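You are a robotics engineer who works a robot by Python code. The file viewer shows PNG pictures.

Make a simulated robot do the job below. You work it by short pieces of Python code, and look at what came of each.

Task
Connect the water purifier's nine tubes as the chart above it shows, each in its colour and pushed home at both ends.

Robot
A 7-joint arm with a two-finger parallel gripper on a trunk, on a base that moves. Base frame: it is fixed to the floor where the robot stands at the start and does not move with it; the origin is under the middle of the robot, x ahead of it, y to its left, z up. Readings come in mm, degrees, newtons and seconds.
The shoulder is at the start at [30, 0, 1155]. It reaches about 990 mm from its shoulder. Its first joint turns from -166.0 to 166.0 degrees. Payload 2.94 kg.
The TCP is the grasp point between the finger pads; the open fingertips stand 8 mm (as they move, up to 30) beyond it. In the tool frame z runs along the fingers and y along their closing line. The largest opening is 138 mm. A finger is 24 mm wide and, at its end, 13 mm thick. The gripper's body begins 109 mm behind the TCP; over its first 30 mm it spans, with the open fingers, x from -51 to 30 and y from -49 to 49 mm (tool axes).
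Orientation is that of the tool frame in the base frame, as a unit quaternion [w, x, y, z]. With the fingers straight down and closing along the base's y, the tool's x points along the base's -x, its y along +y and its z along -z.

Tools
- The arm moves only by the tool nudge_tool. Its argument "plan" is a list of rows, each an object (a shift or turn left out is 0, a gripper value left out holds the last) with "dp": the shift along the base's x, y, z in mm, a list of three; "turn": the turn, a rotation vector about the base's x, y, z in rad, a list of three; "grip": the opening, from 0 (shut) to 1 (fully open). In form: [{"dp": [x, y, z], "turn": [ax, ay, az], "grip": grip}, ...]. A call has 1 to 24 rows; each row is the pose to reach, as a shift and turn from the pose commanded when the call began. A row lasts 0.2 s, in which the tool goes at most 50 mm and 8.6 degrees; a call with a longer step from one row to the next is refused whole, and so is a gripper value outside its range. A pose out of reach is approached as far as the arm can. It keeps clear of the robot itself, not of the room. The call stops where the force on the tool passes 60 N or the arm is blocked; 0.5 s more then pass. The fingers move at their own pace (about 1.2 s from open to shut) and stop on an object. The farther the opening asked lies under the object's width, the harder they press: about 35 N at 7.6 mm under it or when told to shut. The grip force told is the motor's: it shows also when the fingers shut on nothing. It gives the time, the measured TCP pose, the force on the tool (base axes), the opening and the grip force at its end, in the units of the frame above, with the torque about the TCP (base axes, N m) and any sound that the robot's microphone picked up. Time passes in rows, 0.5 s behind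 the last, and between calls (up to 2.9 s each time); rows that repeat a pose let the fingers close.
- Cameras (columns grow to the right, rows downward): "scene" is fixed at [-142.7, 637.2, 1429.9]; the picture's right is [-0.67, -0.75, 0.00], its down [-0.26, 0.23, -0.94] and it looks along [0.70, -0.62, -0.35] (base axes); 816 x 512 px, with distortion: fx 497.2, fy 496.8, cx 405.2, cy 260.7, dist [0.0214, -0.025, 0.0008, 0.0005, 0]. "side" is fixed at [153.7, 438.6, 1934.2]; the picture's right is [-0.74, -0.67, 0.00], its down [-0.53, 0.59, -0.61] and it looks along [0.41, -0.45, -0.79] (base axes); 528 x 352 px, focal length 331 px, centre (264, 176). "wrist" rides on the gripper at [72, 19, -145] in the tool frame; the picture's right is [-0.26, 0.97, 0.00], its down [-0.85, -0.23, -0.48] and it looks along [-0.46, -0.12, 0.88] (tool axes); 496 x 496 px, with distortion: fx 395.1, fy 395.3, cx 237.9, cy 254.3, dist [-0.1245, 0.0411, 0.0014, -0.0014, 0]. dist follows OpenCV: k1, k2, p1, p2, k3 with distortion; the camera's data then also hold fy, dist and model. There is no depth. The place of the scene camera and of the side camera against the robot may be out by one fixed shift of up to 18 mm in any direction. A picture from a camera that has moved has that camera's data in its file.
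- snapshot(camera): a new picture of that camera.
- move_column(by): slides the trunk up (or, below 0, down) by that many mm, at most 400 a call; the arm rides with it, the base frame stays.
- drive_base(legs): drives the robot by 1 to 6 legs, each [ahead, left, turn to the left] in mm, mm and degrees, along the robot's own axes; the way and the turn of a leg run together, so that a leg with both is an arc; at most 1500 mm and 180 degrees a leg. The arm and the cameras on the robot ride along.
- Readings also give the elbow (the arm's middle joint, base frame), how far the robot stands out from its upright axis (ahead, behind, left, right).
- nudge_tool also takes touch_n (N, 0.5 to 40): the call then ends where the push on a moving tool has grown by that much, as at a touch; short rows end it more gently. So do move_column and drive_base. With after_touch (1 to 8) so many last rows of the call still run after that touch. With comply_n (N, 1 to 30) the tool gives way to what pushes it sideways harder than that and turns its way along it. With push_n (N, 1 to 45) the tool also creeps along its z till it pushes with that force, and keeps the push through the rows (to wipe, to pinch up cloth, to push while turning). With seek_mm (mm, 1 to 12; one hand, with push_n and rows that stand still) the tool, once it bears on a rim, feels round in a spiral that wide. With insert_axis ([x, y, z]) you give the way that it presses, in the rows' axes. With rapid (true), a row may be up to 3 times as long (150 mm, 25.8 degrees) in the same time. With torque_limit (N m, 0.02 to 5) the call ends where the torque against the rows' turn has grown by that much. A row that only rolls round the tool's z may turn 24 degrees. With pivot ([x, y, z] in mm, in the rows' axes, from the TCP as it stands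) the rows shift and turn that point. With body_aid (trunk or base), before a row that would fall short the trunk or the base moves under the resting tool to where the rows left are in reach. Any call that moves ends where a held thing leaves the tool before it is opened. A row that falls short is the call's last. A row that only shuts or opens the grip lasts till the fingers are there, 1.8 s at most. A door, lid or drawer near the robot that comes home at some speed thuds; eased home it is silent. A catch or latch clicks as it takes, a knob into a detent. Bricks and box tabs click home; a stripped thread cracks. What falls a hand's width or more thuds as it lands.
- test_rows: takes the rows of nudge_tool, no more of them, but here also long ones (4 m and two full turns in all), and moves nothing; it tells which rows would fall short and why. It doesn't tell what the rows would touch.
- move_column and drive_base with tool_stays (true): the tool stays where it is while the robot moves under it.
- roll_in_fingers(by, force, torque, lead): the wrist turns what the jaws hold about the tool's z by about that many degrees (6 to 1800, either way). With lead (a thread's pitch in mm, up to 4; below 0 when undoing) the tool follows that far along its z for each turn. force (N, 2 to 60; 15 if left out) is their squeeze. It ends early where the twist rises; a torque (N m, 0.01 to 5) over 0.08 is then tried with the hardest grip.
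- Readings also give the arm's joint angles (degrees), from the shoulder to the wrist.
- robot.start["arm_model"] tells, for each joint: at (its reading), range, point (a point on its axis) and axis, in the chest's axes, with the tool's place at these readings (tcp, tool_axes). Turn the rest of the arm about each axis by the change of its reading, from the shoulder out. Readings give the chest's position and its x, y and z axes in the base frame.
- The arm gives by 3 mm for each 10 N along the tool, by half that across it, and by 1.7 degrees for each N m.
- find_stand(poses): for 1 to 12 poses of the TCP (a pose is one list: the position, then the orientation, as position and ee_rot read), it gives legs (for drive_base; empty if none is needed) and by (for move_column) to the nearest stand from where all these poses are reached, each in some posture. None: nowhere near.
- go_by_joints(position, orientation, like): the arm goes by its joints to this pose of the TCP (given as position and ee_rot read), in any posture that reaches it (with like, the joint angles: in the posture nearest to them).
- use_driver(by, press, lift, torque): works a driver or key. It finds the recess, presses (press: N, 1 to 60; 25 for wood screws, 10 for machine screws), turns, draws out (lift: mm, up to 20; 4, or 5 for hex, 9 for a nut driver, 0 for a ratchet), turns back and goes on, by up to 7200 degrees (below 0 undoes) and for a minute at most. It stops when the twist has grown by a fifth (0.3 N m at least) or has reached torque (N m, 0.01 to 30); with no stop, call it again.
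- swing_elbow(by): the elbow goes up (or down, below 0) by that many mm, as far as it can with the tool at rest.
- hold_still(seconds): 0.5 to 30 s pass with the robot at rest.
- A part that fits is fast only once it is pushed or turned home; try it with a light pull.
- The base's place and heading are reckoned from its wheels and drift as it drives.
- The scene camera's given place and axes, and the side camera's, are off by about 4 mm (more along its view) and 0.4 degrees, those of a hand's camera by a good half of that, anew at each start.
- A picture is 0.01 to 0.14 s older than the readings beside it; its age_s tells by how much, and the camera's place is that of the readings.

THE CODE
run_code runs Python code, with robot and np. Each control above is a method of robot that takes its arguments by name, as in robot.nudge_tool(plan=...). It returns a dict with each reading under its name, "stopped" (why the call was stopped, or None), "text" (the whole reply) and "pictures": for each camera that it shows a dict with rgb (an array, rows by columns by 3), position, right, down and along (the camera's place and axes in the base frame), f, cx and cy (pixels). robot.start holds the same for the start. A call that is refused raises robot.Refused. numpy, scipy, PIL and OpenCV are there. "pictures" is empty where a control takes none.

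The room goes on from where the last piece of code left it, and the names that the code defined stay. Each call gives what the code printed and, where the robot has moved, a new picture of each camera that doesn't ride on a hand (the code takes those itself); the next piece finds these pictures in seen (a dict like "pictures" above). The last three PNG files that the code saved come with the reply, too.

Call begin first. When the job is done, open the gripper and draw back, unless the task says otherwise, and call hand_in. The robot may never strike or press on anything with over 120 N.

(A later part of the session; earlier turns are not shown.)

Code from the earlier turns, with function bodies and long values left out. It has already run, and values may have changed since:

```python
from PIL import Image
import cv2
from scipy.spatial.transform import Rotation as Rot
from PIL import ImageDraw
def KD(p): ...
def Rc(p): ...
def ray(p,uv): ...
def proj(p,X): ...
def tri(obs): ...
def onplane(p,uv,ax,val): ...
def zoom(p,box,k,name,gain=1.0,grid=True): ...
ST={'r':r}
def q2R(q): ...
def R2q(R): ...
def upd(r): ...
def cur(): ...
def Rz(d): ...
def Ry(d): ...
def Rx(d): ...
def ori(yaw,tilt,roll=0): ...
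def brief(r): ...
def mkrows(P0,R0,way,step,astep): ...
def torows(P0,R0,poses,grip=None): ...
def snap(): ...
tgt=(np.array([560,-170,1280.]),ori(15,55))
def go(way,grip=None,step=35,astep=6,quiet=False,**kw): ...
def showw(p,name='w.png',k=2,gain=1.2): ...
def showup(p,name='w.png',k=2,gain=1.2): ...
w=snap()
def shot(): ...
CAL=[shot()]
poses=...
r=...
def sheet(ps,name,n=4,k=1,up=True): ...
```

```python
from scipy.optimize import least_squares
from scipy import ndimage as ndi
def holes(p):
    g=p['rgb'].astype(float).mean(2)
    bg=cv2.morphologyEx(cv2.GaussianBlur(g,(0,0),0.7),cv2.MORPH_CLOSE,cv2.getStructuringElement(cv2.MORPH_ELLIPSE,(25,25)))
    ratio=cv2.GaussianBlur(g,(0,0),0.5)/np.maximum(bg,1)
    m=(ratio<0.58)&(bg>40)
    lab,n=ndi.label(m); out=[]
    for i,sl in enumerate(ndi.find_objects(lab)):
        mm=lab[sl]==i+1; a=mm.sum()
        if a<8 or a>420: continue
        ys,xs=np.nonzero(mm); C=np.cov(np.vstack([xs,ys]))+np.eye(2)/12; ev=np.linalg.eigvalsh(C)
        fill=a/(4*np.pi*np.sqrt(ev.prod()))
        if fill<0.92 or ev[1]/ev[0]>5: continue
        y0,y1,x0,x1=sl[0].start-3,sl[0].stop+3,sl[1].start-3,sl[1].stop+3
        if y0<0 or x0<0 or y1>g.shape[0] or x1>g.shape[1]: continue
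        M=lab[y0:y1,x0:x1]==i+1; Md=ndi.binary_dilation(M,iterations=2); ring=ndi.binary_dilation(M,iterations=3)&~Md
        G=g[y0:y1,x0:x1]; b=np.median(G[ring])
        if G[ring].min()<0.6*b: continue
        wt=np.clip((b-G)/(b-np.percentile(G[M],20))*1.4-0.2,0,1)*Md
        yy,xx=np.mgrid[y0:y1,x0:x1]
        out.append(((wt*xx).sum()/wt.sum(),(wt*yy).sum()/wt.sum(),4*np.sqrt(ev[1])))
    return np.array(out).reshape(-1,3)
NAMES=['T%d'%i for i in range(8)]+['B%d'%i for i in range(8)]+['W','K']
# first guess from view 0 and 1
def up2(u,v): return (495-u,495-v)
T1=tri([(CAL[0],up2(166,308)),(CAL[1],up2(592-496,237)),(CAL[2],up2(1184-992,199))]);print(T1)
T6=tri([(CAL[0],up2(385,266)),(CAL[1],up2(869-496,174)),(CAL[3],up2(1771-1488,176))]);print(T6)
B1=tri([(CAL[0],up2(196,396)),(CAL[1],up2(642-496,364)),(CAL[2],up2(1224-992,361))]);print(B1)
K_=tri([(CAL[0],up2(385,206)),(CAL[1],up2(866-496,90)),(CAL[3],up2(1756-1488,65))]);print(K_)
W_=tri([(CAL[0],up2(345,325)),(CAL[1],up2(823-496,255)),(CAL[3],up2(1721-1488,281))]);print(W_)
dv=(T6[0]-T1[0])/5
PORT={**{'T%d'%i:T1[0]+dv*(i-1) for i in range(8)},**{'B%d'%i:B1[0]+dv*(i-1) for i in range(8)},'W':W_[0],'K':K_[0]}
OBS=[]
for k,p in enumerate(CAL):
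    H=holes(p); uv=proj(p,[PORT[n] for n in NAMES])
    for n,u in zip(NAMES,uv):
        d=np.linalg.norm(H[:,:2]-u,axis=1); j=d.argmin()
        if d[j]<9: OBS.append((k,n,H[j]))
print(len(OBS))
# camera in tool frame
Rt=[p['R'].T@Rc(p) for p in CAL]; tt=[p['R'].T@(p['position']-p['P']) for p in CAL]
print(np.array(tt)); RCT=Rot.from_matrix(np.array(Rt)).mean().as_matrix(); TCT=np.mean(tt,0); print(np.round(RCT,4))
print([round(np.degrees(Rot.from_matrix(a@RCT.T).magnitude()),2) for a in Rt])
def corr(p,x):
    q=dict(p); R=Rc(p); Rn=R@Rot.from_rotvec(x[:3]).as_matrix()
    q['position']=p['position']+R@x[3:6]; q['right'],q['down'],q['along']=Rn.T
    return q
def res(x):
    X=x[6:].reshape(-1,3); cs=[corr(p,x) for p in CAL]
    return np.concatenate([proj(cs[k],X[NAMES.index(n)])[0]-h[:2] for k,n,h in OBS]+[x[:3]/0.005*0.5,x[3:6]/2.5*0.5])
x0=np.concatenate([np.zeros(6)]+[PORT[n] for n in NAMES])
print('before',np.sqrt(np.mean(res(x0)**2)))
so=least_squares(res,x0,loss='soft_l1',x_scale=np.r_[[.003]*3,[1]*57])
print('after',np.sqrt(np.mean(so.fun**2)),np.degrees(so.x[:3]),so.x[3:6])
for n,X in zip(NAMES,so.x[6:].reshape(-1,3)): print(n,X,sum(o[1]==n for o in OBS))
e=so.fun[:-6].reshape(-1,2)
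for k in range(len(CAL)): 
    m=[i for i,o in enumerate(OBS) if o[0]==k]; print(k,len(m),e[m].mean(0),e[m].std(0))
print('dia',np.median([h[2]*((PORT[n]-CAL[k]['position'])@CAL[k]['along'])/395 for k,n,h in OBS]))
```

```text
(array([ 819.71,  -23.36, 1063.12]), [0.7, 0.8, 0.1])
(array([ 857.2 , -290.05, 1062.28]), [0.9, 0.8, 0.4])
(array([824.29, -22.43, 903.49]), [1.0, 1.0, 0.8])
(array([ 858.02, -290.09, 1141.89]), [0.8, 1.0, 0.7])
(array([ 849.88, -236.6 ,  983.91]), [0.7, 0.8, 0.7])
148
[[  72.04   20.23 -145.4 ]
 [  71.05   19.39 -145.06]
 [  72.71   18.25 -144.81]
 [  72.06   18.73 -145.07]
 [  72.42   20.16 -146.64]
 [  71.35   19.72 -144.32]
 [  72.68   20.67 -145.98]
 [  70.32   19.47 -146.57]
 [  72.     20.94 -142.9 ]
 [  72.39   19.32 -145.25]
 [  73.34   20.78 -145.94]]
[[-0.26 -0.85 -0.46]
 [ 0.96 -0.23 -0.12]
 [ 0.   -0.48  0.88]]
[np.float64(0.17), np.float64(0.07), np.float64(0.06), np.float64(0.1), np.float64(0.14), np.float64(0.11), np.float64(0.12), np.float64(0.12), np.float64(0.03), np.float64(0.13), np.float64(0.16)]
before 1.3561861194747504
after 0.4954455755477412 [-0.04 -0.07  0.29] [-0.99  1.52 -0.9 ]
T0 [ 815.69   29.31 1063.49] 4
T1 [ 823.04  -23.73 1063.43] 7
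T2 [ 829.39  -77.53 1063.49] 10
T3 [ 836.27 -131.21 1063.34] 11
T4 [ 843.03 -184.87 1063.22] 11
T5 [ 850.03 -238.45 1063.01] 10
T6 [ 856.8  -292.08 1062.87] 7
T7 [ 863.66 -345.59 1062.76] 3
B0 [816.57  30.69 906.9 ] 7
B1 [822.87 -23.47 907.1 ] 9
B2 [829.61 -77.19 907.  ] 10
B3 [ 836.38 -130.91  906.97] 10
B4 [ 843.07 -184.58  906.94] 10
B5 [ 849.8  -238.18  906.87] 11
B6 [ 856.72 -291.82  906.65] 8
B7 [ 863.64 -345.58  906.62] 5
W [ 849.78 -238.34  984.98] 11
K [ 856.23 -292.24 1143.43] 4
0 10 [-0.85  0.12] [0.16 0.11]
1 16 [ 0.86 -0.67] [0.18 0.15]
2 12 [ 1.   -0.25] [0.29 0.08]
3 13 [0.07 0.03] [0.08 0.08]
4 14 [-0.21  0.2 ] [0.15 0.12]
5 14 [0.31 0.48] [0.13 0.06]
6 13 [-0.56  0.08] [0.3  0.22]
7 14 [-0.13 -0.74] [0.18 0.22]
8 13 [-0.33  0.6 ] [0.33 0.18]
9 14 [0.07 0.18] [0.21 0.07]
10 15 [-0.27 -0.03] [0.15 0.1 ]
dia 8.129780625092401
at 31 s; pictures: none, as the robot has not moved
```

```python
XC=so.x[:6].copy(); PX=dict(zip(NAMES,so.x[6:].reshape(-1,3)))
col={n:(int(n[1]) if len(n)==2 else {'W':5,'K':6}[n]) for n in NAMES}
def grid(x):
    Rw=Rz(x[3]); zz={'B':0,'W':x[5],'T':x[6],'K':x[7]}
    return {n:x[:3]+Rw@np.array([0,-x[4]*col[n],zz[n[0]]]) for n in NAMES}
g=least_squares(lambda x:np.concatenate([grid(x)[n]-PX[n] for n in NAMES]),[816,30,907,7.2,54,78,156,236]); print(g.x,np.abs(g.fun).max())
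PORT=grid(g.x); PSI=g.x[3]; RW=Rz(PSI); NV=RW[:,0]; LV=RW[:,1]; O=np.array([g.x[0],g.x[1],0])
def toW(X): return (np.array(X,float)-O)@RW
def frW(X): return O+np.array(X,float)@RW.T
for i in range(3):
    r=upd(robot.hold_still(seconds=0.5)); print(r['position'],r['ee_rot'], robot.snapshot(camera='wrist')['pictures']['wrist']['position'])
go((np.array([620,-160,1150.]),ori(7,10)))
r=upd(robot.move_column(by=-120)); brief(r)
def shot():
    p=robot.snapshot(camera='wrist')['pictures']['wrist']
    P,R=cur(); p=corr(dict(p),XC); p['P']=P; p['R']=R; p['q']=list(ST['r']['joint angles'])
    return p
SV=[]
for P,R in [((640,-200,1000),ori(15,-20)),((620,-20,1000),ori(15,-20)),((600,160,1000),ori(15,-20))]:
    r=go((np.array(P,float),R)); SV.append(shot())
im=Image.new('RGB',(992*2,992*2))
for i,p in enumerate(SV): im.paste(zoom(p,(0,0,496,496),2,None,1.3),(992*(i%2),992*(i//2)))
im.save('a.png')
```

```text
[816.07  29.99 906.88   7.19  54.09  78.1  156.32 236.55] 0.6978873678167226
[691.1, -159.8, 1060.6] [0.386, -0.137, 0.895, -0.176] [ 532.2 -138.4 1098.2]
[691.1, -159.8, 1060.7] [0.386, -0.137, 0.895, -0.176] [ 532.2 -138.4 1098.2]
[691.1, -159.8, 1060.7] [0.386, -0.137, 0.895, -0.176] [ 532.2 -138.4 1098.2]
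t 34.7 p [617.9, -159.2, 1149.9] F [0.0, -0.8, 0.1] T [0.0, 0.01, -0.01] gap 138.0 gf 0.0 q [-16.4, 18.2, -40.0, 93.4, 17.2, 64.0, -28.2] stop None []
t 36.7 p [618.5, -159.0, 1029.9] F [-0.9, 0.1, -0.5] T [0.02, 0.0, 0.05] gap 138.0 gf 0.0 q [-17.7, 18.5, -41.8, 93.3, 18.0, 64.1, -28.8] stop None []
t 38.3 p [637.3, -199.2, 1000.6] F [-0.3, -0.2, -1.3] T [0.0, -0.05, -0.01] gap 138.0 gf 0.1 q [-2.5, 47.9, -37.0, 54.2, 14.7, 101.3, -35.7] stop None []
t 39.9 p [621.6, -19.4, 999.8] F [0.1, -0.4, 0.0] T [0.01, 0.03, -0.01] gap 138.0 gf 0.1 q [-19.7, 44.4, -34.4, 59.7, 17.2, 101.1, -18.3] stop None []
t 41.5 p [599.9, 157.0, 998.0] F [-1.0, 0.2, 0.9] T [0.0, 0.0, 0.02] gap 138.0 gf 0.0 q [-30.4, 51.3, -30.4, 45.4, 23.6, 107.7, 1.0] stop None []
at 41 s; pictures: scene, side, a.png
```

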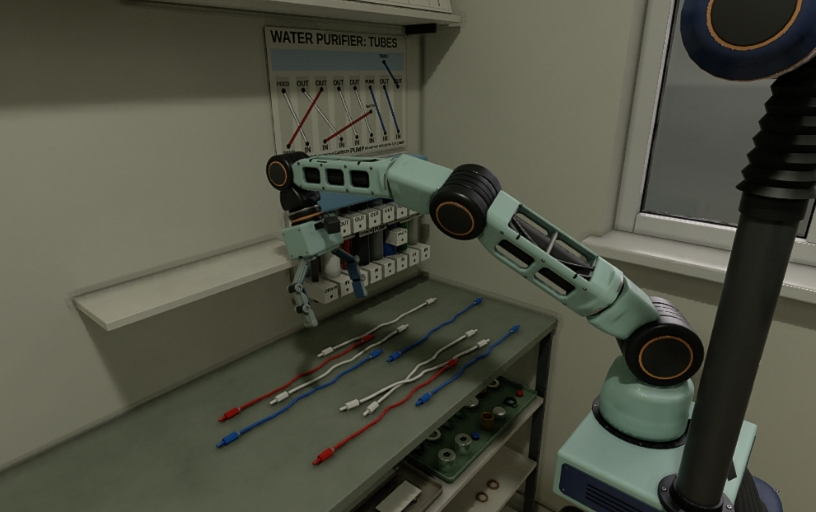

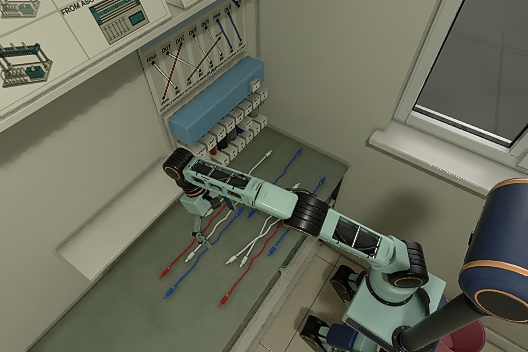

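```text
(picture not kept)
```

```python
def dd(k,x,y): return (SV[k],((x-966*(k%2))*0.51346-0.5,(y-966*(k//2))*0.51346-0.5))
pts={'w1r':[dd(0,398,219),dd(1,1015,260)],'w2r':[dd(0,360,337),dd(1,990,370)],'r1r':[dd(0,657,212),dd(1,1246,246)],'w3r':[dd(0,585,628),dd(1,1204,643)],'r2r':[dd(0,780,675),dd(1,1391,691)],
'bAl':[dd(1,1650,118),dd(2,309,1131)],'w2l':[dd(1,1858,228),dd(2,511,1229)],'w1l':[dd(1,1903,327),dd(2,563,1325)],'w4l':[dd(1,1708,724),dd(2,400,1711)],'bBl':[dd(1,1505,467),dd(2,195,1465)]}
for n,o in pts.items():
    X,e=tri(o); print(n,toW(X),e)
for n,o in {'bAr':dd(0,161,216),'w4r':dd(0,255,729),'bCr':dd(1,1455,557),'r1l':dd(2,827,1139),'w3l':dd(2,744,1563),'r2l':dd(2,935,1607),'bBr':dd(0,68,555),
   'w3r_sh':dd(1,1230,641),'w3r_back':dd(1,1280,638),'w3r_collar':dd(1,1288,638),'w3r':dd(1,1204,643)}.items():
    print(n,toW(onplane(*o,2,795)))
for o in [dd(0,5,141),dd(0,600,28),dd(2,5,1080),dd(2,500,985)]: print('edge',toW(onplane(*o,2,788)))
# which pose source is better
def camfromtool(p):
    q=dict(p); R=p['R']@RCT; q['position']=p['P']+p['R']@TCT; q['right'],q['down'],q['along']=R.T; return q
CAL0=CAL; CAL=[camfromtool(p) for p in CAL0]
so2=least_squares(res,x0,loss='soft_l1',x_scale=np.r_[[.003]*3,[1]*57]); print('tool-based',np.sqrt(np.mean(so2.fun**2)),np.degrees(so2.x[:3]),so2.x[3:6]); CAL=CAL0
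zoom(SV[1],(270,40,370,90),10,'a.png',1.3)
```

```text
w1r [-306.29 -248.22  792.14] [0.3, 0.3]
w2r [-253.41 -273.88  790.56] [0.2, 0.2]
r1r [-295.06 -126.92  787.09] [0.1, 0.1]
w3r [ -97.55 -179.6   789.41] [0.3, 0.3]
r2r [-63.33 -83.3  788.48] [0.1, 0.1]
bAl [-329.62   71.95  785.16] [0.1, 0.1]
w2l [-268.95  163.52  788.49] [0.1, 0.1]
w1l [-221.22  183.12  786.92] [0.2, 0.2]
w4l [-30.28  78.27 786.58] [0.3, 0.3]
bBl [-172.88  -13.15  783.04] [0.0, 0.0]
bAr [-324.82 -364.8   795.  ]
w4r [ -57.38 -357.97  795.  ]
bCr [-132.79  -41.75  795.  ]
r1l [-292.66  311.64  795.  ]
w3l [-98.36 259.28 795.  ]
r2l [-65.83 353.44 795.  ]
bBr [-160.92 -446.97  795.  ]
w3r_sh [ -99.09 -162.75  795.  ]
w3r_back [ -98.72 -135.77  795.  ]
w3r_collar [ -98.4  -131.56  795.  ]
w3r [ -99.03 -177.11  795.  ]
edge [-379.44 -448.91  788.  ]
edge [-382.45 -144.23  788.  ]
edge [-382.42  -83.5   788.  ]
edge [-382.53  171.55  788.  ]
tool-based 0.7237071304675506 [-0.09  0.16  0.22] [-1.23  0.6  -0.3 ]
at 41 s; pictures: a.png
```

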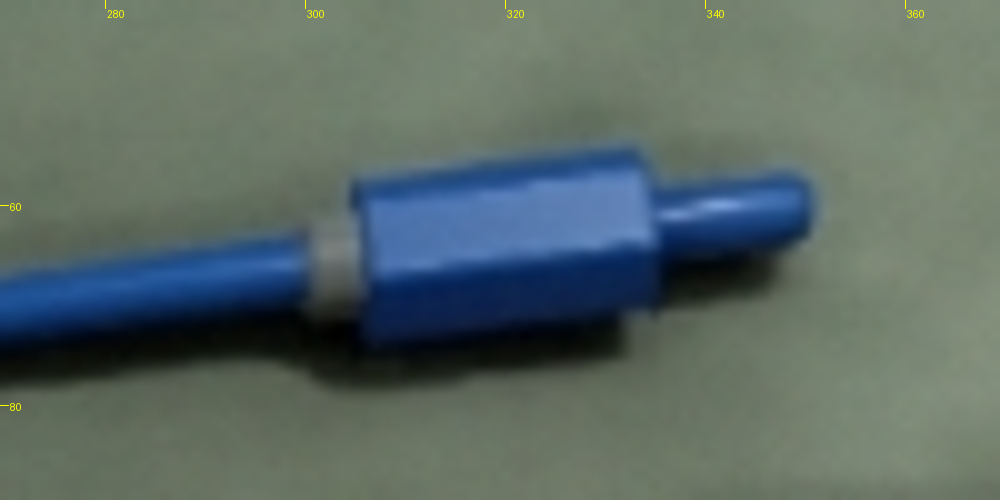

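```python
ST['cmd']=(np.array([600,160,1000.]),ori(15,-20))
def cmd(): return ST['cmd']
def send(poses,grip=None,**kw):
    P0,R0=cmd()
    r=upd(robot.nudge_tool(plan=torows(P0,R0,poses,grip),**kw))
    Pm,Rm=cur(); P1,R1=poses[-1]
    if r['stopped'] or np.linalg.norm(Pm-P1)>15 or 'push_n' in kw or 'comply_n' in kw: ST['cmd']=(Pm,Rm)
    else: ST['cmd']=(np.array(P1,float),R1)
    return r
def go(way,grip=None,step=35,astep=6,quiet=False,settle=1,**kw):
    if isinstance(way,tuple): way=[way]
    poses=mkrows(*cmd(),way,step,astep)
    poses+= [poses[-1]]*settle
    while poses:
        chunk,poses=poses[:24],poses[24:]
        r=send(chunk,grip,**kw)
        if r['stopped']: break
    if not quiet or r['stopped']: brief(r)
    return r
def grip(mm,quiet=False):
    r=send([cmd()],mm/138.)
    if not quiet: brief(r)
    return r
def oW(yaw,tilt,roll=0): return ori(PSI+yaw,tilt,roll)
r=go((frW([-220,-370,880]),oW(0,0)),grip=14/138); print(frW([-220,-370,880]))
r=go((frW([-220,-370,835]),oW(0,0)))
w=shot(); showw(w)
r=go((frW([-220,-370,790]),oW(0,0)),step=2,touch_n=3,settle=0); print(r['text'])
```

```text
t 45.2 p [643.6, -366.3, 879.9] F [0.4, -1.0, -0.1] T [-0.01, 0.02, 0.02] gap 14.4 gf 0.1 q [13.6, 47.9, -35.5, 73.0, 28.2, 67.6, -51.0] stop None []
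[ 644.08 -364.62  880.  ]
t 46.1 p [644.2, -367.5, 833.2] F [-0.6, -0.2, -0.8] T [-0.04, -0.02, 0.03] gap 14.4 gf 0.0 q [13.5, 51.4, -35.2, 74.8, 30.7, 63.1, -52.6] stop None []
t 49.7 p [644.5, -367.1, 807.4] F [-0.3, 0.1, 0.7] T [-0.02, 0.02, -0.04] gap 14.4 gf 0.0 q [14.1, 53.2, -34.0, 75.6, 31.3, 60.4, -53.0] stop stopped in row 16: the force on the tool changed by as much as was asked; the commanded pose now lies on the row's line, as far along as the tool got []
clock: 49.7
position: [644.5, -367.1, 807.4]
ee_rot: [0.001, -0.063, 0.998, 0.002]
force: [-0.3, 0.1, 0.7]
torque: [-0.02, 0.02, -0.04]
finger_gap: 14.4
gripper_force: 0.0
joint angles: [14.1, 53.2, -34.0, 75.6, 31.3, 60.4, -53.0]
elbow: [407.7, -150.1, 1227.7]
joints allow a turn about the tool's z of: [240.0, -170.0]
trunk travel left (down, up): [-255.0, 198.0]
robot x, y, heading: [79.9, -98.6, 6.7]
stands out: [581.0, 283.0, 283.0, 386.0]
chest position: [78.5, -98.7, 1034.8]
chest axes: [[0.9928, 0.1195, 0.0], [-0.1195, 0.9928, 0.0], [0.0, 0.0, 1.0]]
stopped in row 16: the force on the tool changed by as much as was asked; the commanded pose now lies on the row's line, as far along as the tool got
at 50 s; pictures: scene, side, w.png
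```

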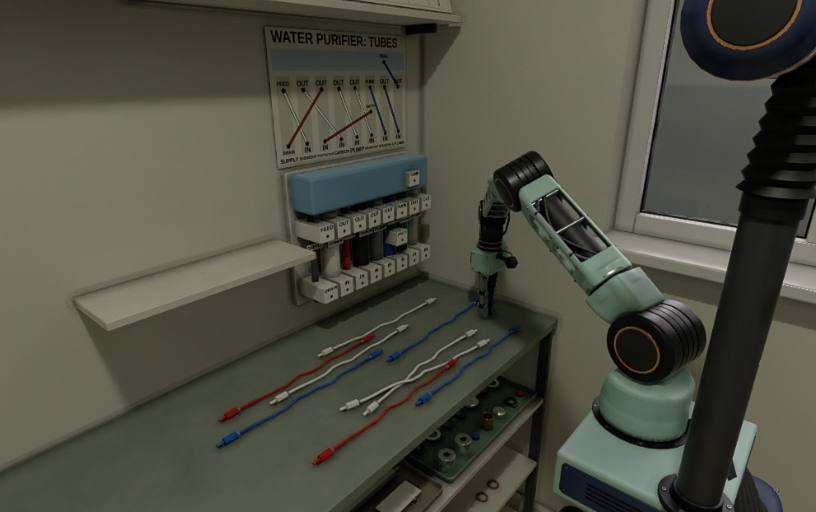

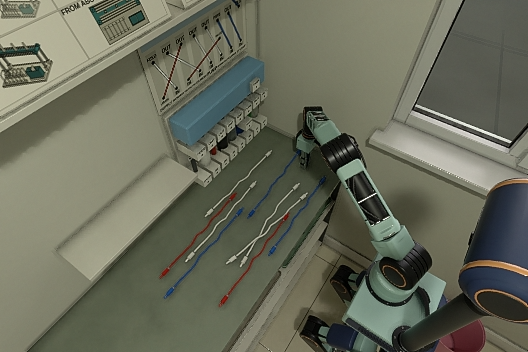

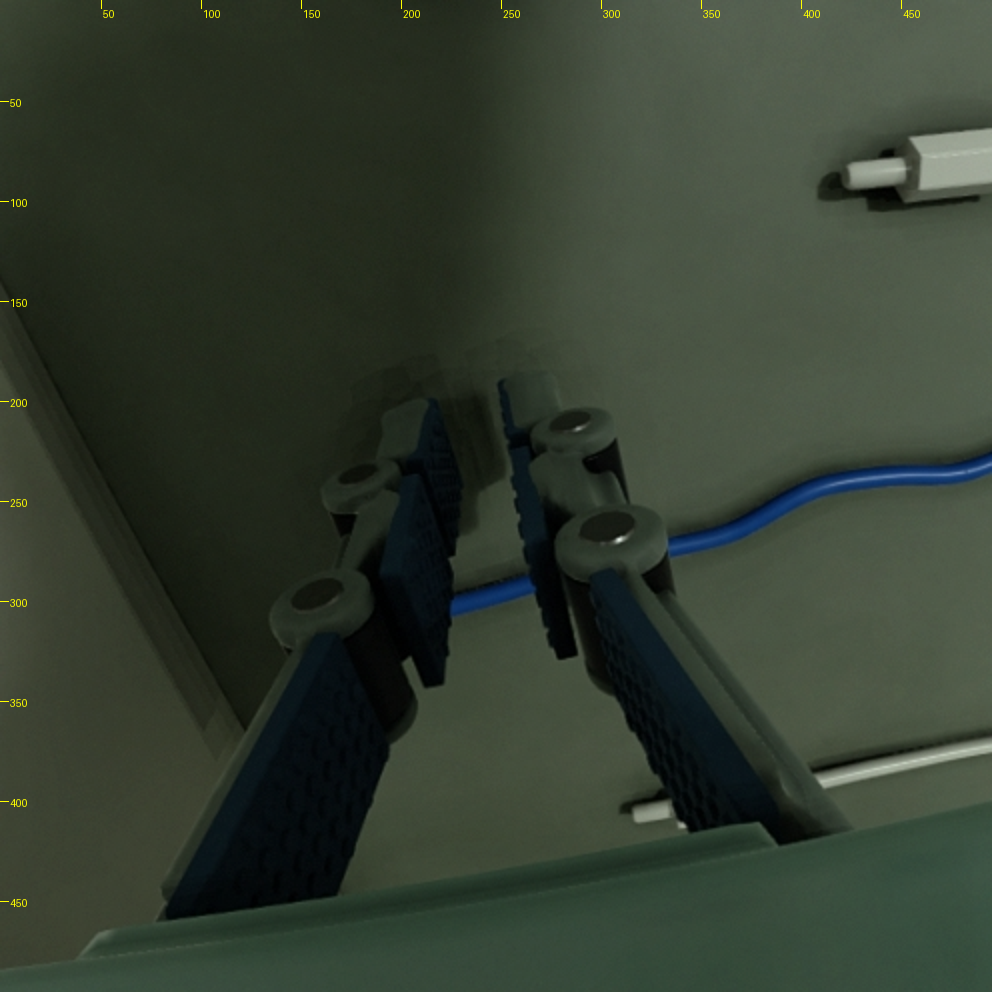

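```python
w_a=w
w_b=shot()
r=go((cmd()[0]+[0,0,60],cmd()[1]))
# camera in the tool frame (corrected)
tt=np.array([p['R'].T@(p['position']-p['P']) for p in SV+[w_a,w_b]+[corr(c,XC) for c in CAL]]); print(tt.mean(0),tt.std(0))
CT=dict(w); CT['position']=tt.mean(0); Rm=Rot.from_matrix(np.array([p['R'].T@Rc(p) for p in SV+[w_a,w_b]+[corr(c,XC) for c in CAL]])).mean().as_matrix()
CT['right'],CT['down'],CT['along']=Rm.T; CT.pop('rgb')
for uv in [(216,199),(249,189)]: print('corner',onplane(CT,uv,0,12),onplane(CT,uv,0,11))
print('far corner',onplane(CT,(229,245),0,-12))
X,e=tri([(w_a,(421,87.5)),dd(0,360,337),dd(1,990,370)]); print(toW(X),e)
X,e=tri([(w_a,(316,407)),dd(0,255,729)]); print(toW(X),e)
zoom(w_b,(170,160,330,320),6,'a.png',2.0)
```

```text
t 50.6 p [645.4, -367.1, 869.5] F [-0.6, -0.2, 0.3] T [0.02, 0.0, -0.02] gap 14.4 gf 0.1 q [13.6, 48.5, -35.3, 73.4, 28.4, 66.6, -51.2] stop None []
[  71.32   18.33 -146.7 ] [0.77 0.87 0.98]
corner [12.   -8.42 25.22] [11.   -8.87 28.12]
corner [12.    7.38 27.03] [11.    7.2  29.96]
far corner [-12.    -9.07  24.14]
[-253.11 -275.2   788.25] [1.1, 0.8, 0.7]
[ -54.42 -361.12  789.35] [0.6, 0.6]
at 51 s; pictures: scene, side, a.png
```

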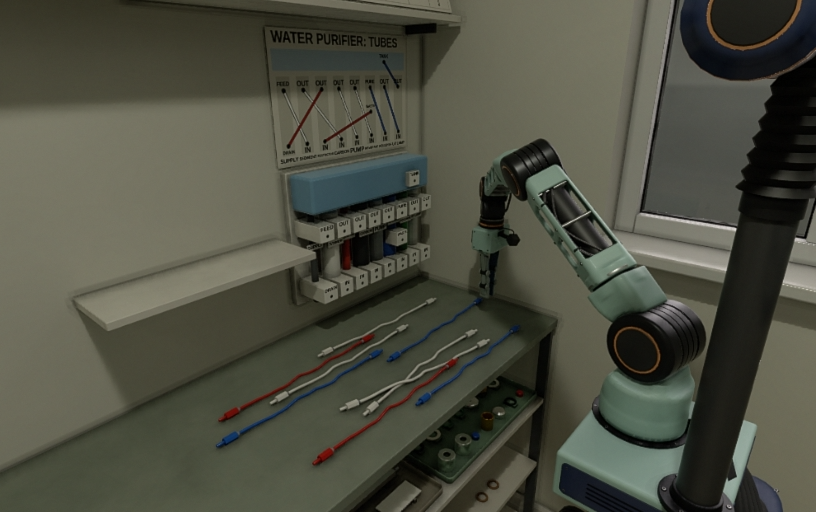

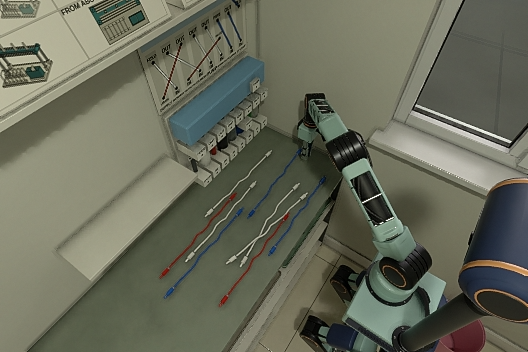

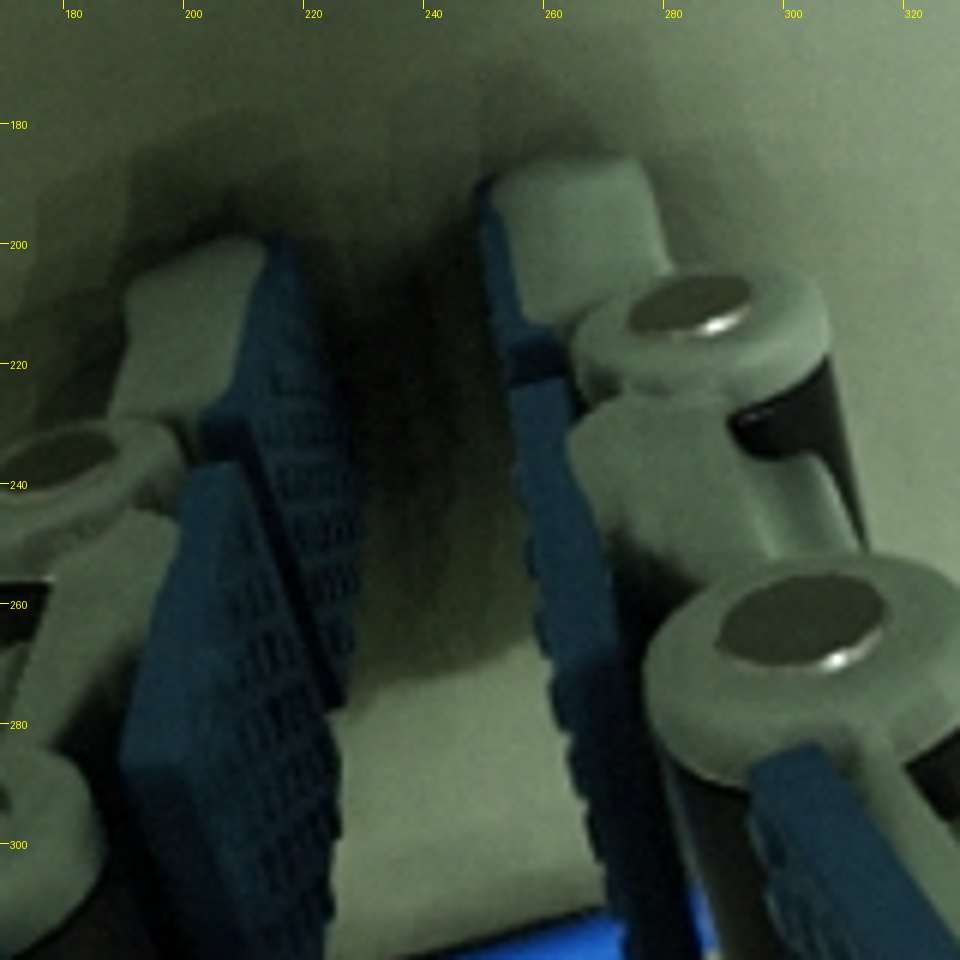

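```python
ZF=787.0; TILT=20.0; LS,LB=14.0,27.0
def frame(a,upv=np.array([0,0,1.])):
    a=np.array(a,float); a/=np.linalg.norm(a); b=np.cross(upv,a); b/=np.linalg.norm(b); return np.array([a,b,np.cross(a,b)]).T
def parts(S,F,roll=0,tube=20):
    def ring(s,r,n,ph=0):
        t=np.arange(n)*2*np.pi/n+np.radians(ph); return S+np.c_[np.full(n,s),r*np.cos(t),r*np.sin(t)]@F.T
    return [np.vstack([ring(0,8.0,6,roll),ring(-LB,8.0,6,roll)]),np.vstack([ring(0,3.2,16),ring(LS-1.2,3.2,16),ring(LS,2.2,16)]),
            np.vstack([ring(-LB,4.6,16),ring(-LB-4,4.6,16)]),np.vstack([ring(-LB-4,3.2,16),ring(-LB-4-tube,3.2,16)])]
def feat(rgb,c):
    a=np.log(cv2.GaussianBlur(rgb.astype(np.float32),(0,0),0.5)+6)
    if c=='b': return np.clip(a[...,2]-0.5*(a[...,0]+a[...,1]),-0.1,0.45)/0.55
    if c=='r': return np.clip(a[...,0]-a[...,1],-0.1,0.6)/0.7
    m=a.mean(2); bg=cv2.medianBlur((m*40).astype(np.uint8),61).astype(np.float32)/40
    return np.clip(m-bg,0.0,0.45)/0.45
def rmask(p,PP,org,k,shape):
    M=np.zeros(shape,np.uint8)
    for V in PP:
        uv=((proj(p,V)-org+0.5)*k-0.5).astype(np.float32)
        cv2.fillConvexPoly(M,np.round(cv2.convexHull(uv)[:,0]*16).astype(np.int32),255,cv2.LINE_AA,4)
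    return M.astype(np.float32)/255
def overlay(p,S,F,half=70,k=4,gain=1.5,roll=0,extra=()):
    c=proj(p,S-F[:,0]*10)[0]; x0,y0=int(c[0]-half),int(c[1]-half)
    im=zoom(p,(x0,y0,x0+2*half,y0+2*half),k,None,gain); d=ImageDraw.Draw(im)
    for V in parts(S,F,roll)[:3]:
        uv=((proj(p,V)-[x0,y0]+0.5)*k-0.5).astype(np.float32); h=cv2.convexHull(uv)[:,0]
        d.line([tuple(x) for x in h]+[tuple(h[0])],fill=(255,255,0),width=1)
    for X in extra:
        u=(proj(p,X)[0]-[x0,y0]+0.5)*k-0.5; d.line([(u[0]-5,u[1]),(u[0]+5,u[1])],fill=(255,0,255)); d.line([(u[0],u[1]-5),(u[0],u[1]+5)],fill=(255,0,255))
    return im
def findfit(p,S0,yaw0,c,rad=14,dy=14,z=None):
    # S0: shoulder guess (base frame); yaw in work frame
    z=ZF if z is None else z
    S=np.array([S0[0],S0[1],z]); yaw=yaw0; f=feat(p['rgb'],c); k=3
    for it,(rr,yy) in enumerate([(rad,np.arange(-dy,dy+.1,2)),(2.5,np.arange(-2.5,2.6,0.5))]):
        best=None; sc=395/((S-p['position'])@p['along']); m=int(rr*sc)+2
        for y in yaw+yy:
            F=Rz(PSI+y); PP=parts(S,F); uv=proj(p,np.vstack(PP))
            lo=np.floor(uv.min(0))-7; hi=np.ceil(uv.max(0))+7; wh=(hi-lo).astype(int)
            use=PP if c=='w' else [PP[0],PP[1],PP[3]]
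            M=rmask(p,use,lo,k,(wh[1]*k,wh[0]*k)); T=M-cv2.GaussianBlur(M,(0,0),2.5*k)
            pad=cv2.copyMakeBorder(f,300,300,300,300,cv2.BORDER_REPLICATE)
            x0,y0=(lo-m+300).astype(int); I=cv2.resize(pad[y0:y0+wh[1]+2*m,x0:x0+wh[0]+2*m],None,fx=k,fy=k,interpolation=cv2.INTER_LINEAR)
            C=cv2.matchTemplate(I,T,cv2.TM_CCORR)/(T*M).sum(); j=np.unravel_index(C.argmax(),C.shape)
            if best is None or C[j]>best[0]: best=(C[j],y,np.array([j[1],j[0]])/k-m)
        mid=S-Rz(PSI+best[1])[:,0]*12
        S=S+onplane(p,proj(p,mid)[0]+best[2],2,z)-mid; yaw=best[1]
    return S,yaw,float(best[0])
TIPZ=27.0; BACK=15.5
def pickpose(S,yaw,up=0,tilt=None):
    tilt=TILT if tilt is None else tilt
    R=oW(yaw,tilt); a=Rz(PSI+yaw)[:,0]
    C=np.array(S,float)-a*BACK; C[2]=780+0.8+12*np.sin(np.radians(tilt))+up
    return C-R[:,2]*TIPZ,R
def tip2S(u,v,yaw): return frW([u,v,ZF])-Rz(PSI+yaw)[:,0]*LS
def hcat(ims,name='a.png'):
    W=sum(i.width for i in ims);H=max(i.height for i in ims); o=Image.new('RGB',(W,H)); x=0
    for i in ims: o.paste(i,(x,0)); x+=i.width
    o.save(name)
S,yaw,sc=findfit(SV[2],tip2S(-221,183,75),75,'w'); print(toW(S),yaw,sc)
i1=overlay(SV[2],S,Rz(PSI+yaw),50,5)
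go([(cmd()[0]+[0,0,60],cmd()[1]),pickpose(S,yaw,130)],grip=34/138)
go(pickpose(S,yaw,35))
w=shot(); S,yaw,sc=findfit(w,S,yaw,'w',8,6); print(toW(S),yaw,sc)
hcat([i1,overlay(w,S,Rz(PSI+yaw),80,5),zoom(w,(0,0,496,496),1,None,1.3)])
```

```text
[-224.43  168.52  787.  ] 75.0 0.4790704846382141
t 54.5 p [568.3, 146.9, 940.9] F [0.7, 0.8, -0.4] T [-0.02, -0.02, 0.01] gap 34.4 gf 0.0 q [-20.5, 21.1, -10.7, 102.3, 27.8, 51.4, -81.0] stop None []
t 55.7 p [570.0, 145.0, 847.2] F [-0.5, 0.8, 0.1] T [0.01, 0.02, 0.0] gap 34.4 gf 0.0 q [-16.7, 29.4, -6.4, 107.1, 33.8, 39.4, -89.5] stop None []
[-224.59  169.69  787.  ] 75.5 0.3746626377105713
at 56 s; pictures: scene, side, a.png
```

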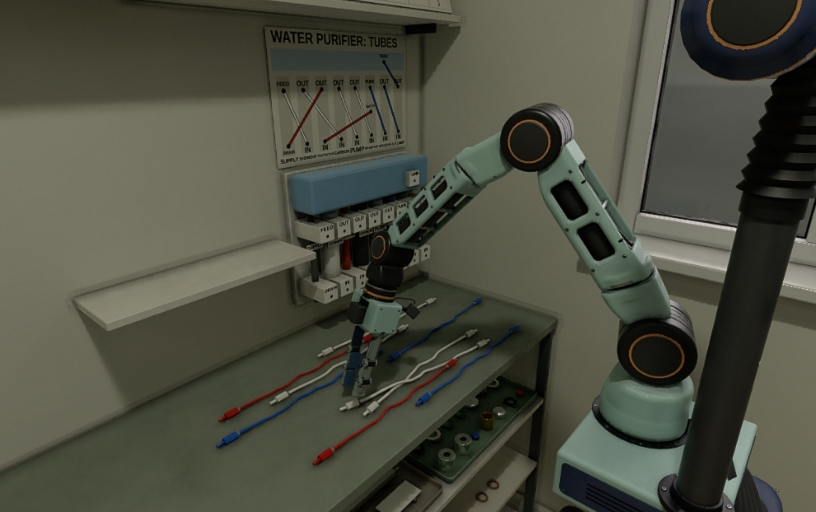

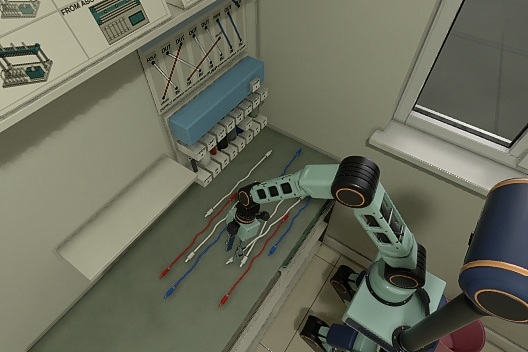

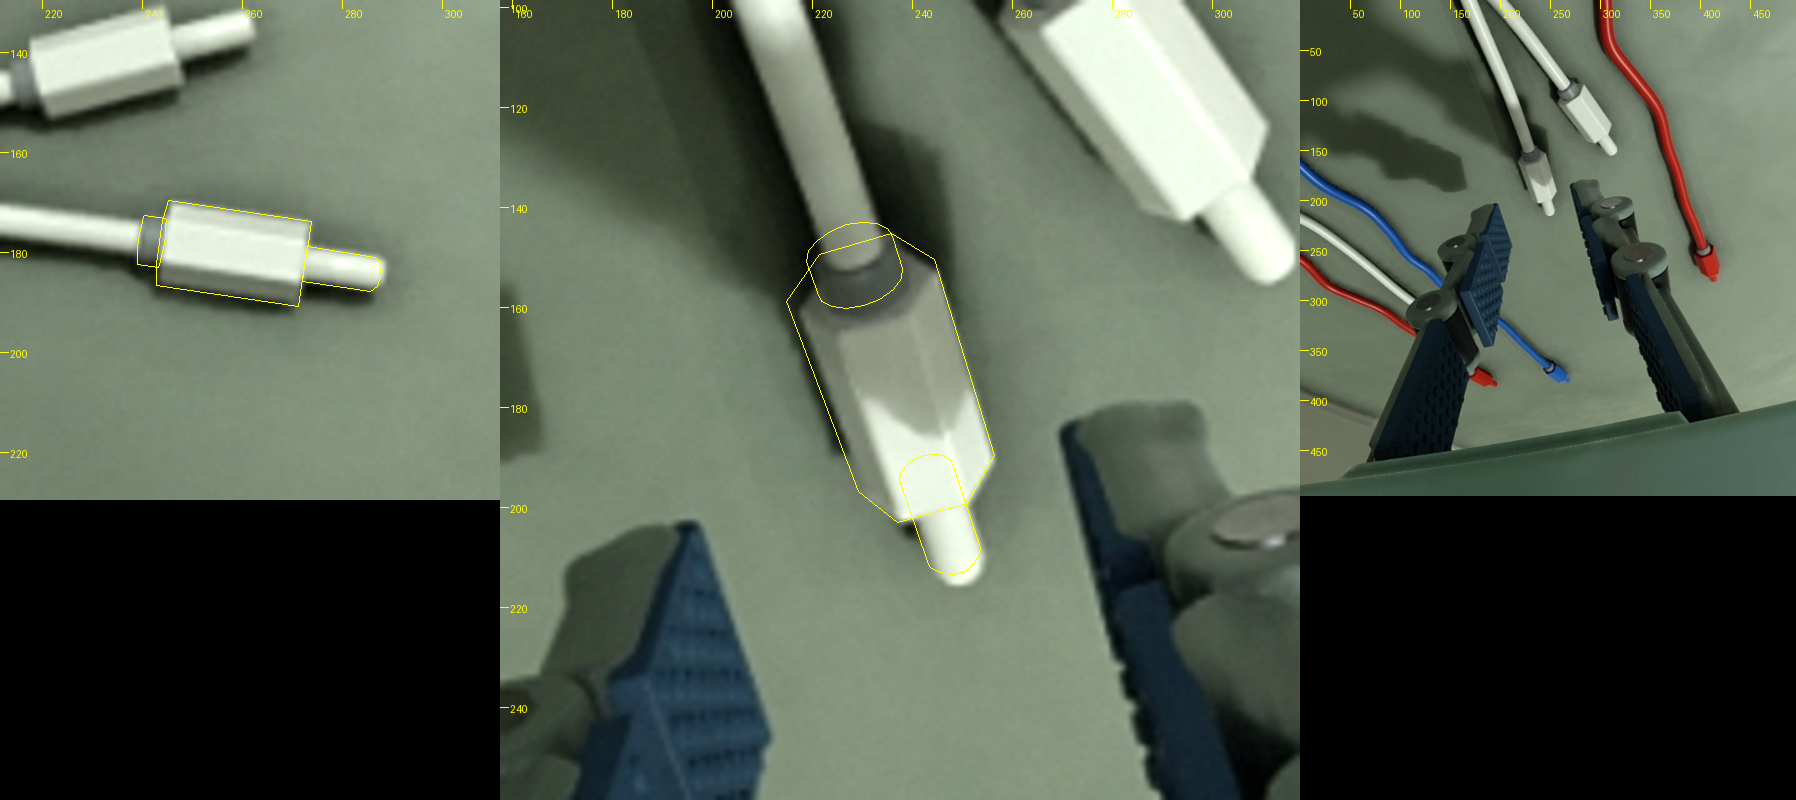

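```python
LS,LB=15.0,26.0
def descend(S,yaw,tilt=None,gap=None):
    P,R=pickpose(S,yaw,0,tilt)
    # correct for the standing offset between commanded and measured pose
    go((P+[0,0,8],R),quiet=True,settle=2)
    e=P+[0,0,8]-cur()[0]; e[2]=0
    if np.linalg.norm(e)>1.5: go((cmd()[0]+e*0.7,R),quiet=True)
    r=go((cmd()[0]-[0,0,12],R),step=1.5,touch_n=2.5,settle=0,quiet=True)
    print('touch dz',round(cur()[0][2]-P[2],1),'xy err',(cur()[0]-P)[:2])
    return r
_brief=brief
def brief(r):
    st=r.get('stopped'); 
    print('t',r.get('clock'),'W',toW(r['position']),'F',(np.array(r['force'])@RW).round(1),'T',r.get('torque'),'gap',r.get('finger_gap'),'gf',r.get('gripper_force'),'q',[int(x) for x in r.get('joint angles')],'STOP:'+st[:90] if st else '', [ (k,r[k]) for k in r if k not in KNOWN])
KNOWN=set(ST['r'].keys())|{'text','stopped','pictures'}
descend(S,yaw)
go((cmd()[0]+[0,0,1.0],cmd()[1]))
w1=shot()
grip(0); w2=shot()
def intool(p,S,F):
    # fitting pose in the tool frame, through the camera
    Rcw=Rc(p); Rct=Rc(CT); c=Rcw.T@(S-p['position'])
    return CT['position']+Rct@c, Rct@Rcw.T@F
go((cmd()[0]+[0,0,25],cmd()[1])); w3=shot()
box=(170,130,310,290)
hcat([zoom(x,box,4,None,1.4) for x in (w1,w2,w3)])
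```

```text
t 59.1 W [-229.51  145.16  811.3 ] F [ 0.8 -0.3  0.1] T [-0.01, 0.01, 0.0] gap 34.4 gf 0.0 q [-15, 33, -5, 107, 36, 35, -93] STOP:stopped in row 8: the force on the tool changed by as much as was asked; the commanded pos [('stopped in row 8', "the force on the tool changed by as much as was asked; the commanded pose now lies on the row's line, as far along as the tool got")]
touch dz 1.0 xy err [ 1.33 -0.42]
t 59.8 W [-229.36  145.55  811.8 ] F [-1.1  0.2 -0.3] T [0.0, 0.02, 0.0] gap 34.4 gf 0.0 q [-15, 33, -5, 107, 36, 35, -93]  []
t 60.6 W [-229.36  145.55  811.8 ] F [-0.4  0.1  0.3] T [0.03, 0.03, -0.02] gap 15.6 gf 34.6 q [-15, 33, -5, 107, 36, 35, -93]  [('mean force', [0.24, 0.09, 0.27])]
t 61.4 W [-228.89  145.28  836.9 ] F [-0.4 -0.8  0.5] T [0.0, -0.01, -0.01] gap 15.6 gf 35.5 q [-16, 30, -6, 107, 34, 38, -91]  []
at 61 s; pictures: scene, side, a.png
```

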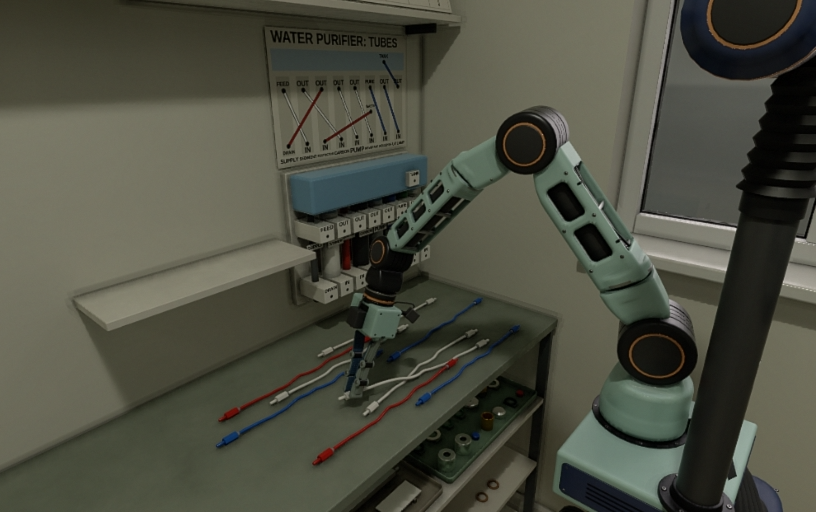

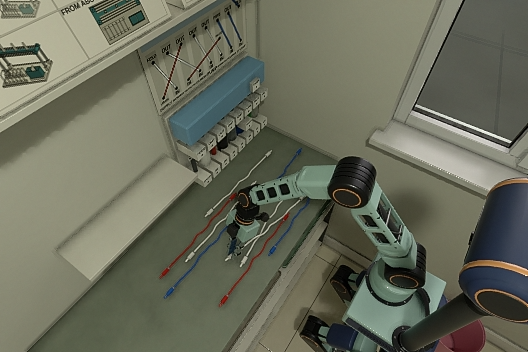

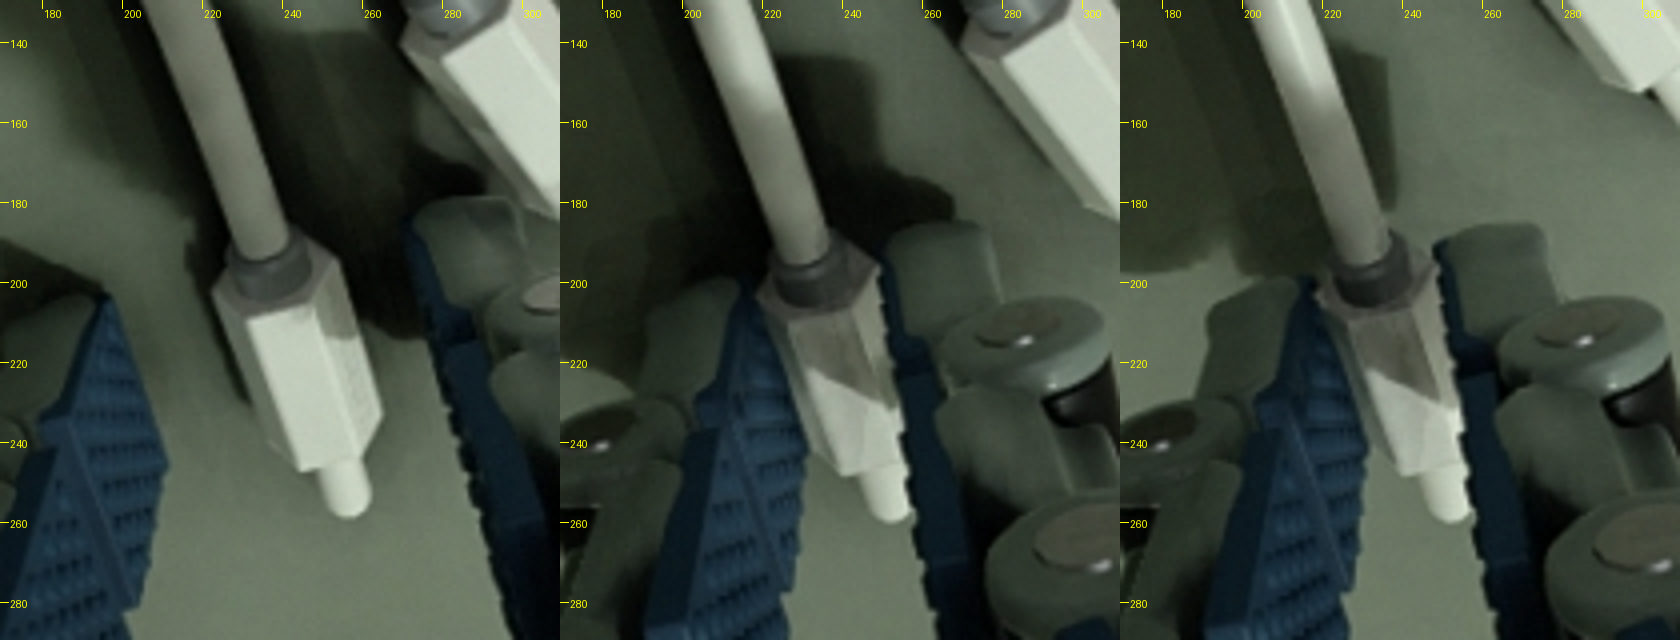

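```python
def brief(r):
    st=r.get('stopped'); 
    print('t',r.get('clock'),'W',toW(r['position']),'F',(np.array(r.get('mean force',r['force']))@RW).round(1),'gap',r.get('finger_gap'),'gf',r.get('gripper_force'),'q',[int(x) for x in r.get('joint angles')],'STOP:'+st[:60] if st else '', [ (k,r[k]) for k in r if k not in KNOWN and not k.startswith('stopped') and k!='mean force'])
r=go((frW([-225,200,930]),oW(85,TILT)),step=20)
sc1=robot.snapshot(camera='scene')['pictures']['scene']
w4=shot()
hcat([zoom(sc1,(230,280,530,480),4,None,1.4),zoom(w4,(0,0,496,496),1,None,1.4)])
```

```text
t 63.1 W [-223.96  200.4   929.2 ] F [0.1 0.7 0.4] gap 15.6 gf 34.6 q [-20, 26, -5, 95, 27, 54, -84]  []
at 63 s; pictures: scene, side, a.png
```

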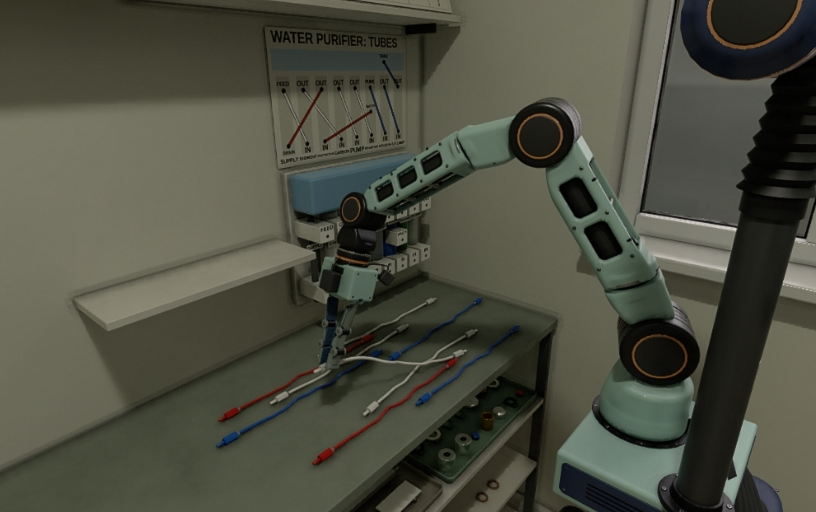

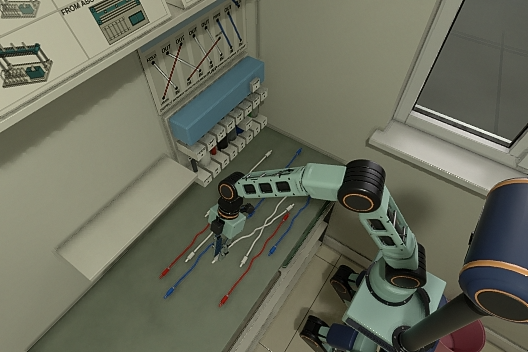

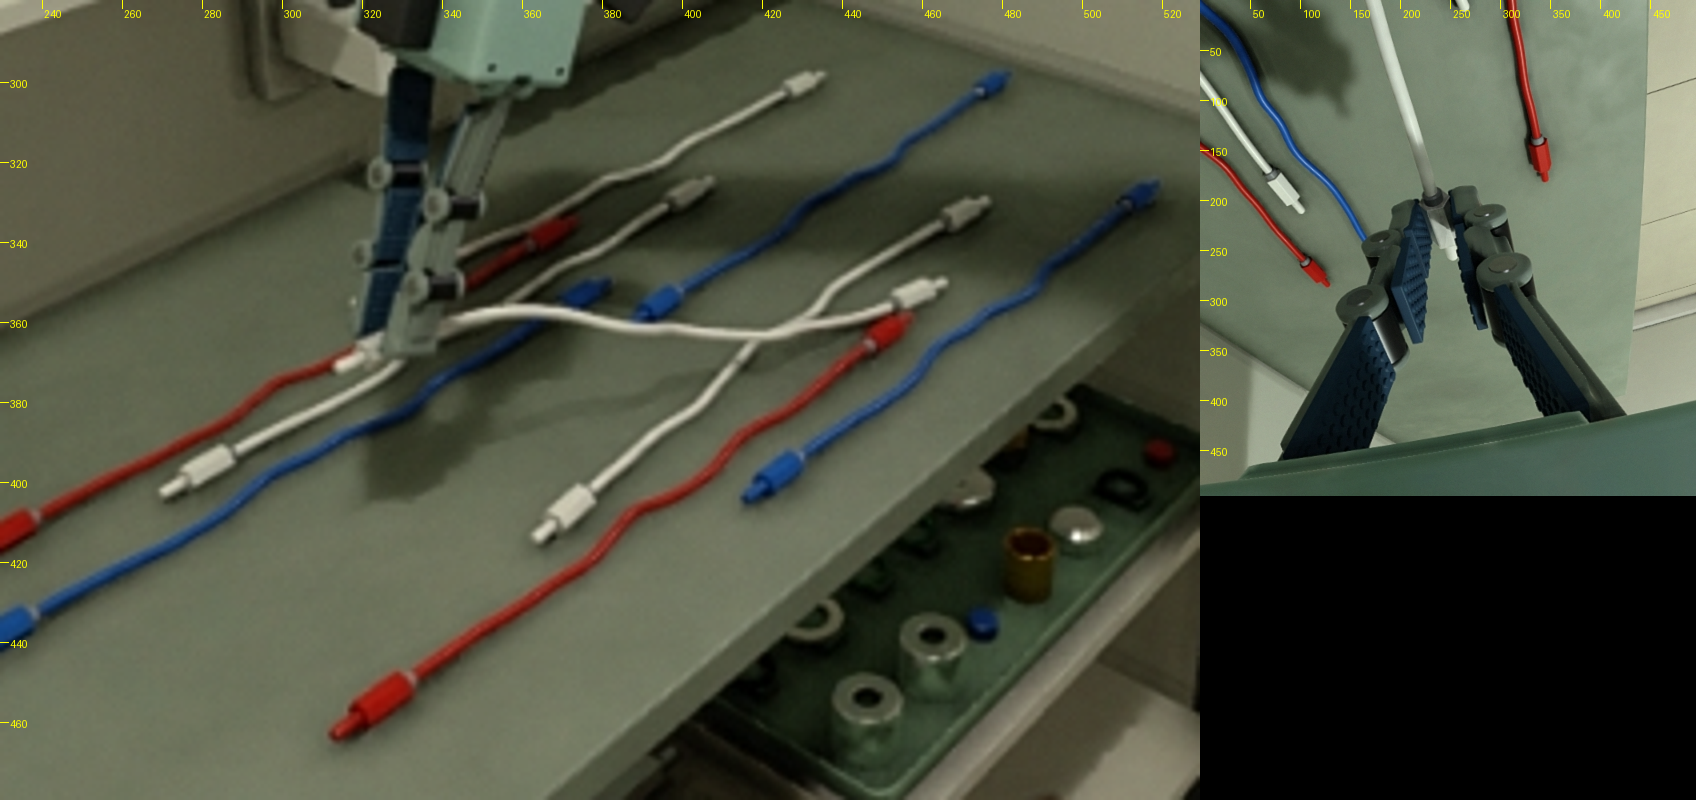

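```python
def test(way):
    if isinstance(way,tuple): way=[way]
    t=robot.test_rows(plan=torows(*cmd(),way))['text']; print(t); return t
def place(u,v,yaw,gap=30,up=70):
    P,R=pickpose(frW([u,v,ZF]),yaw,0)
    go((P+[0,0,12],R),quiet=True); go((P+[0,0,3],R),step=3,touch_n=3,quiet=True)
    grip(gap,True); return go((cmd()[0]+[0,0,up],R))
tg=pickpose(frW([-195,560,ZF]),90,15)
test([pickpose(frW([-195,330,ZF]),90,40),tg])
go([pickpose(frW([-195,330,ZF]),90,40),tg],step=25)
place(-195,560,90)
```

```text
every row is in reach
t 66.8 W [-195.81  536.42  826.2 ] F [ 0.2  0.8 -0.7] gap 15.6 gf 34.6 q [-44, 74, -6, 24, 23, 68, -53]  []
t 70.5 W [-197.33  534.69  884.9 ] F [0.  0.3 0.6] gap 29.5 gf 0.1 q [-43, 73, -6, 16, 21, 76, -50]  []
at 71 s; pictures: scene, side
```

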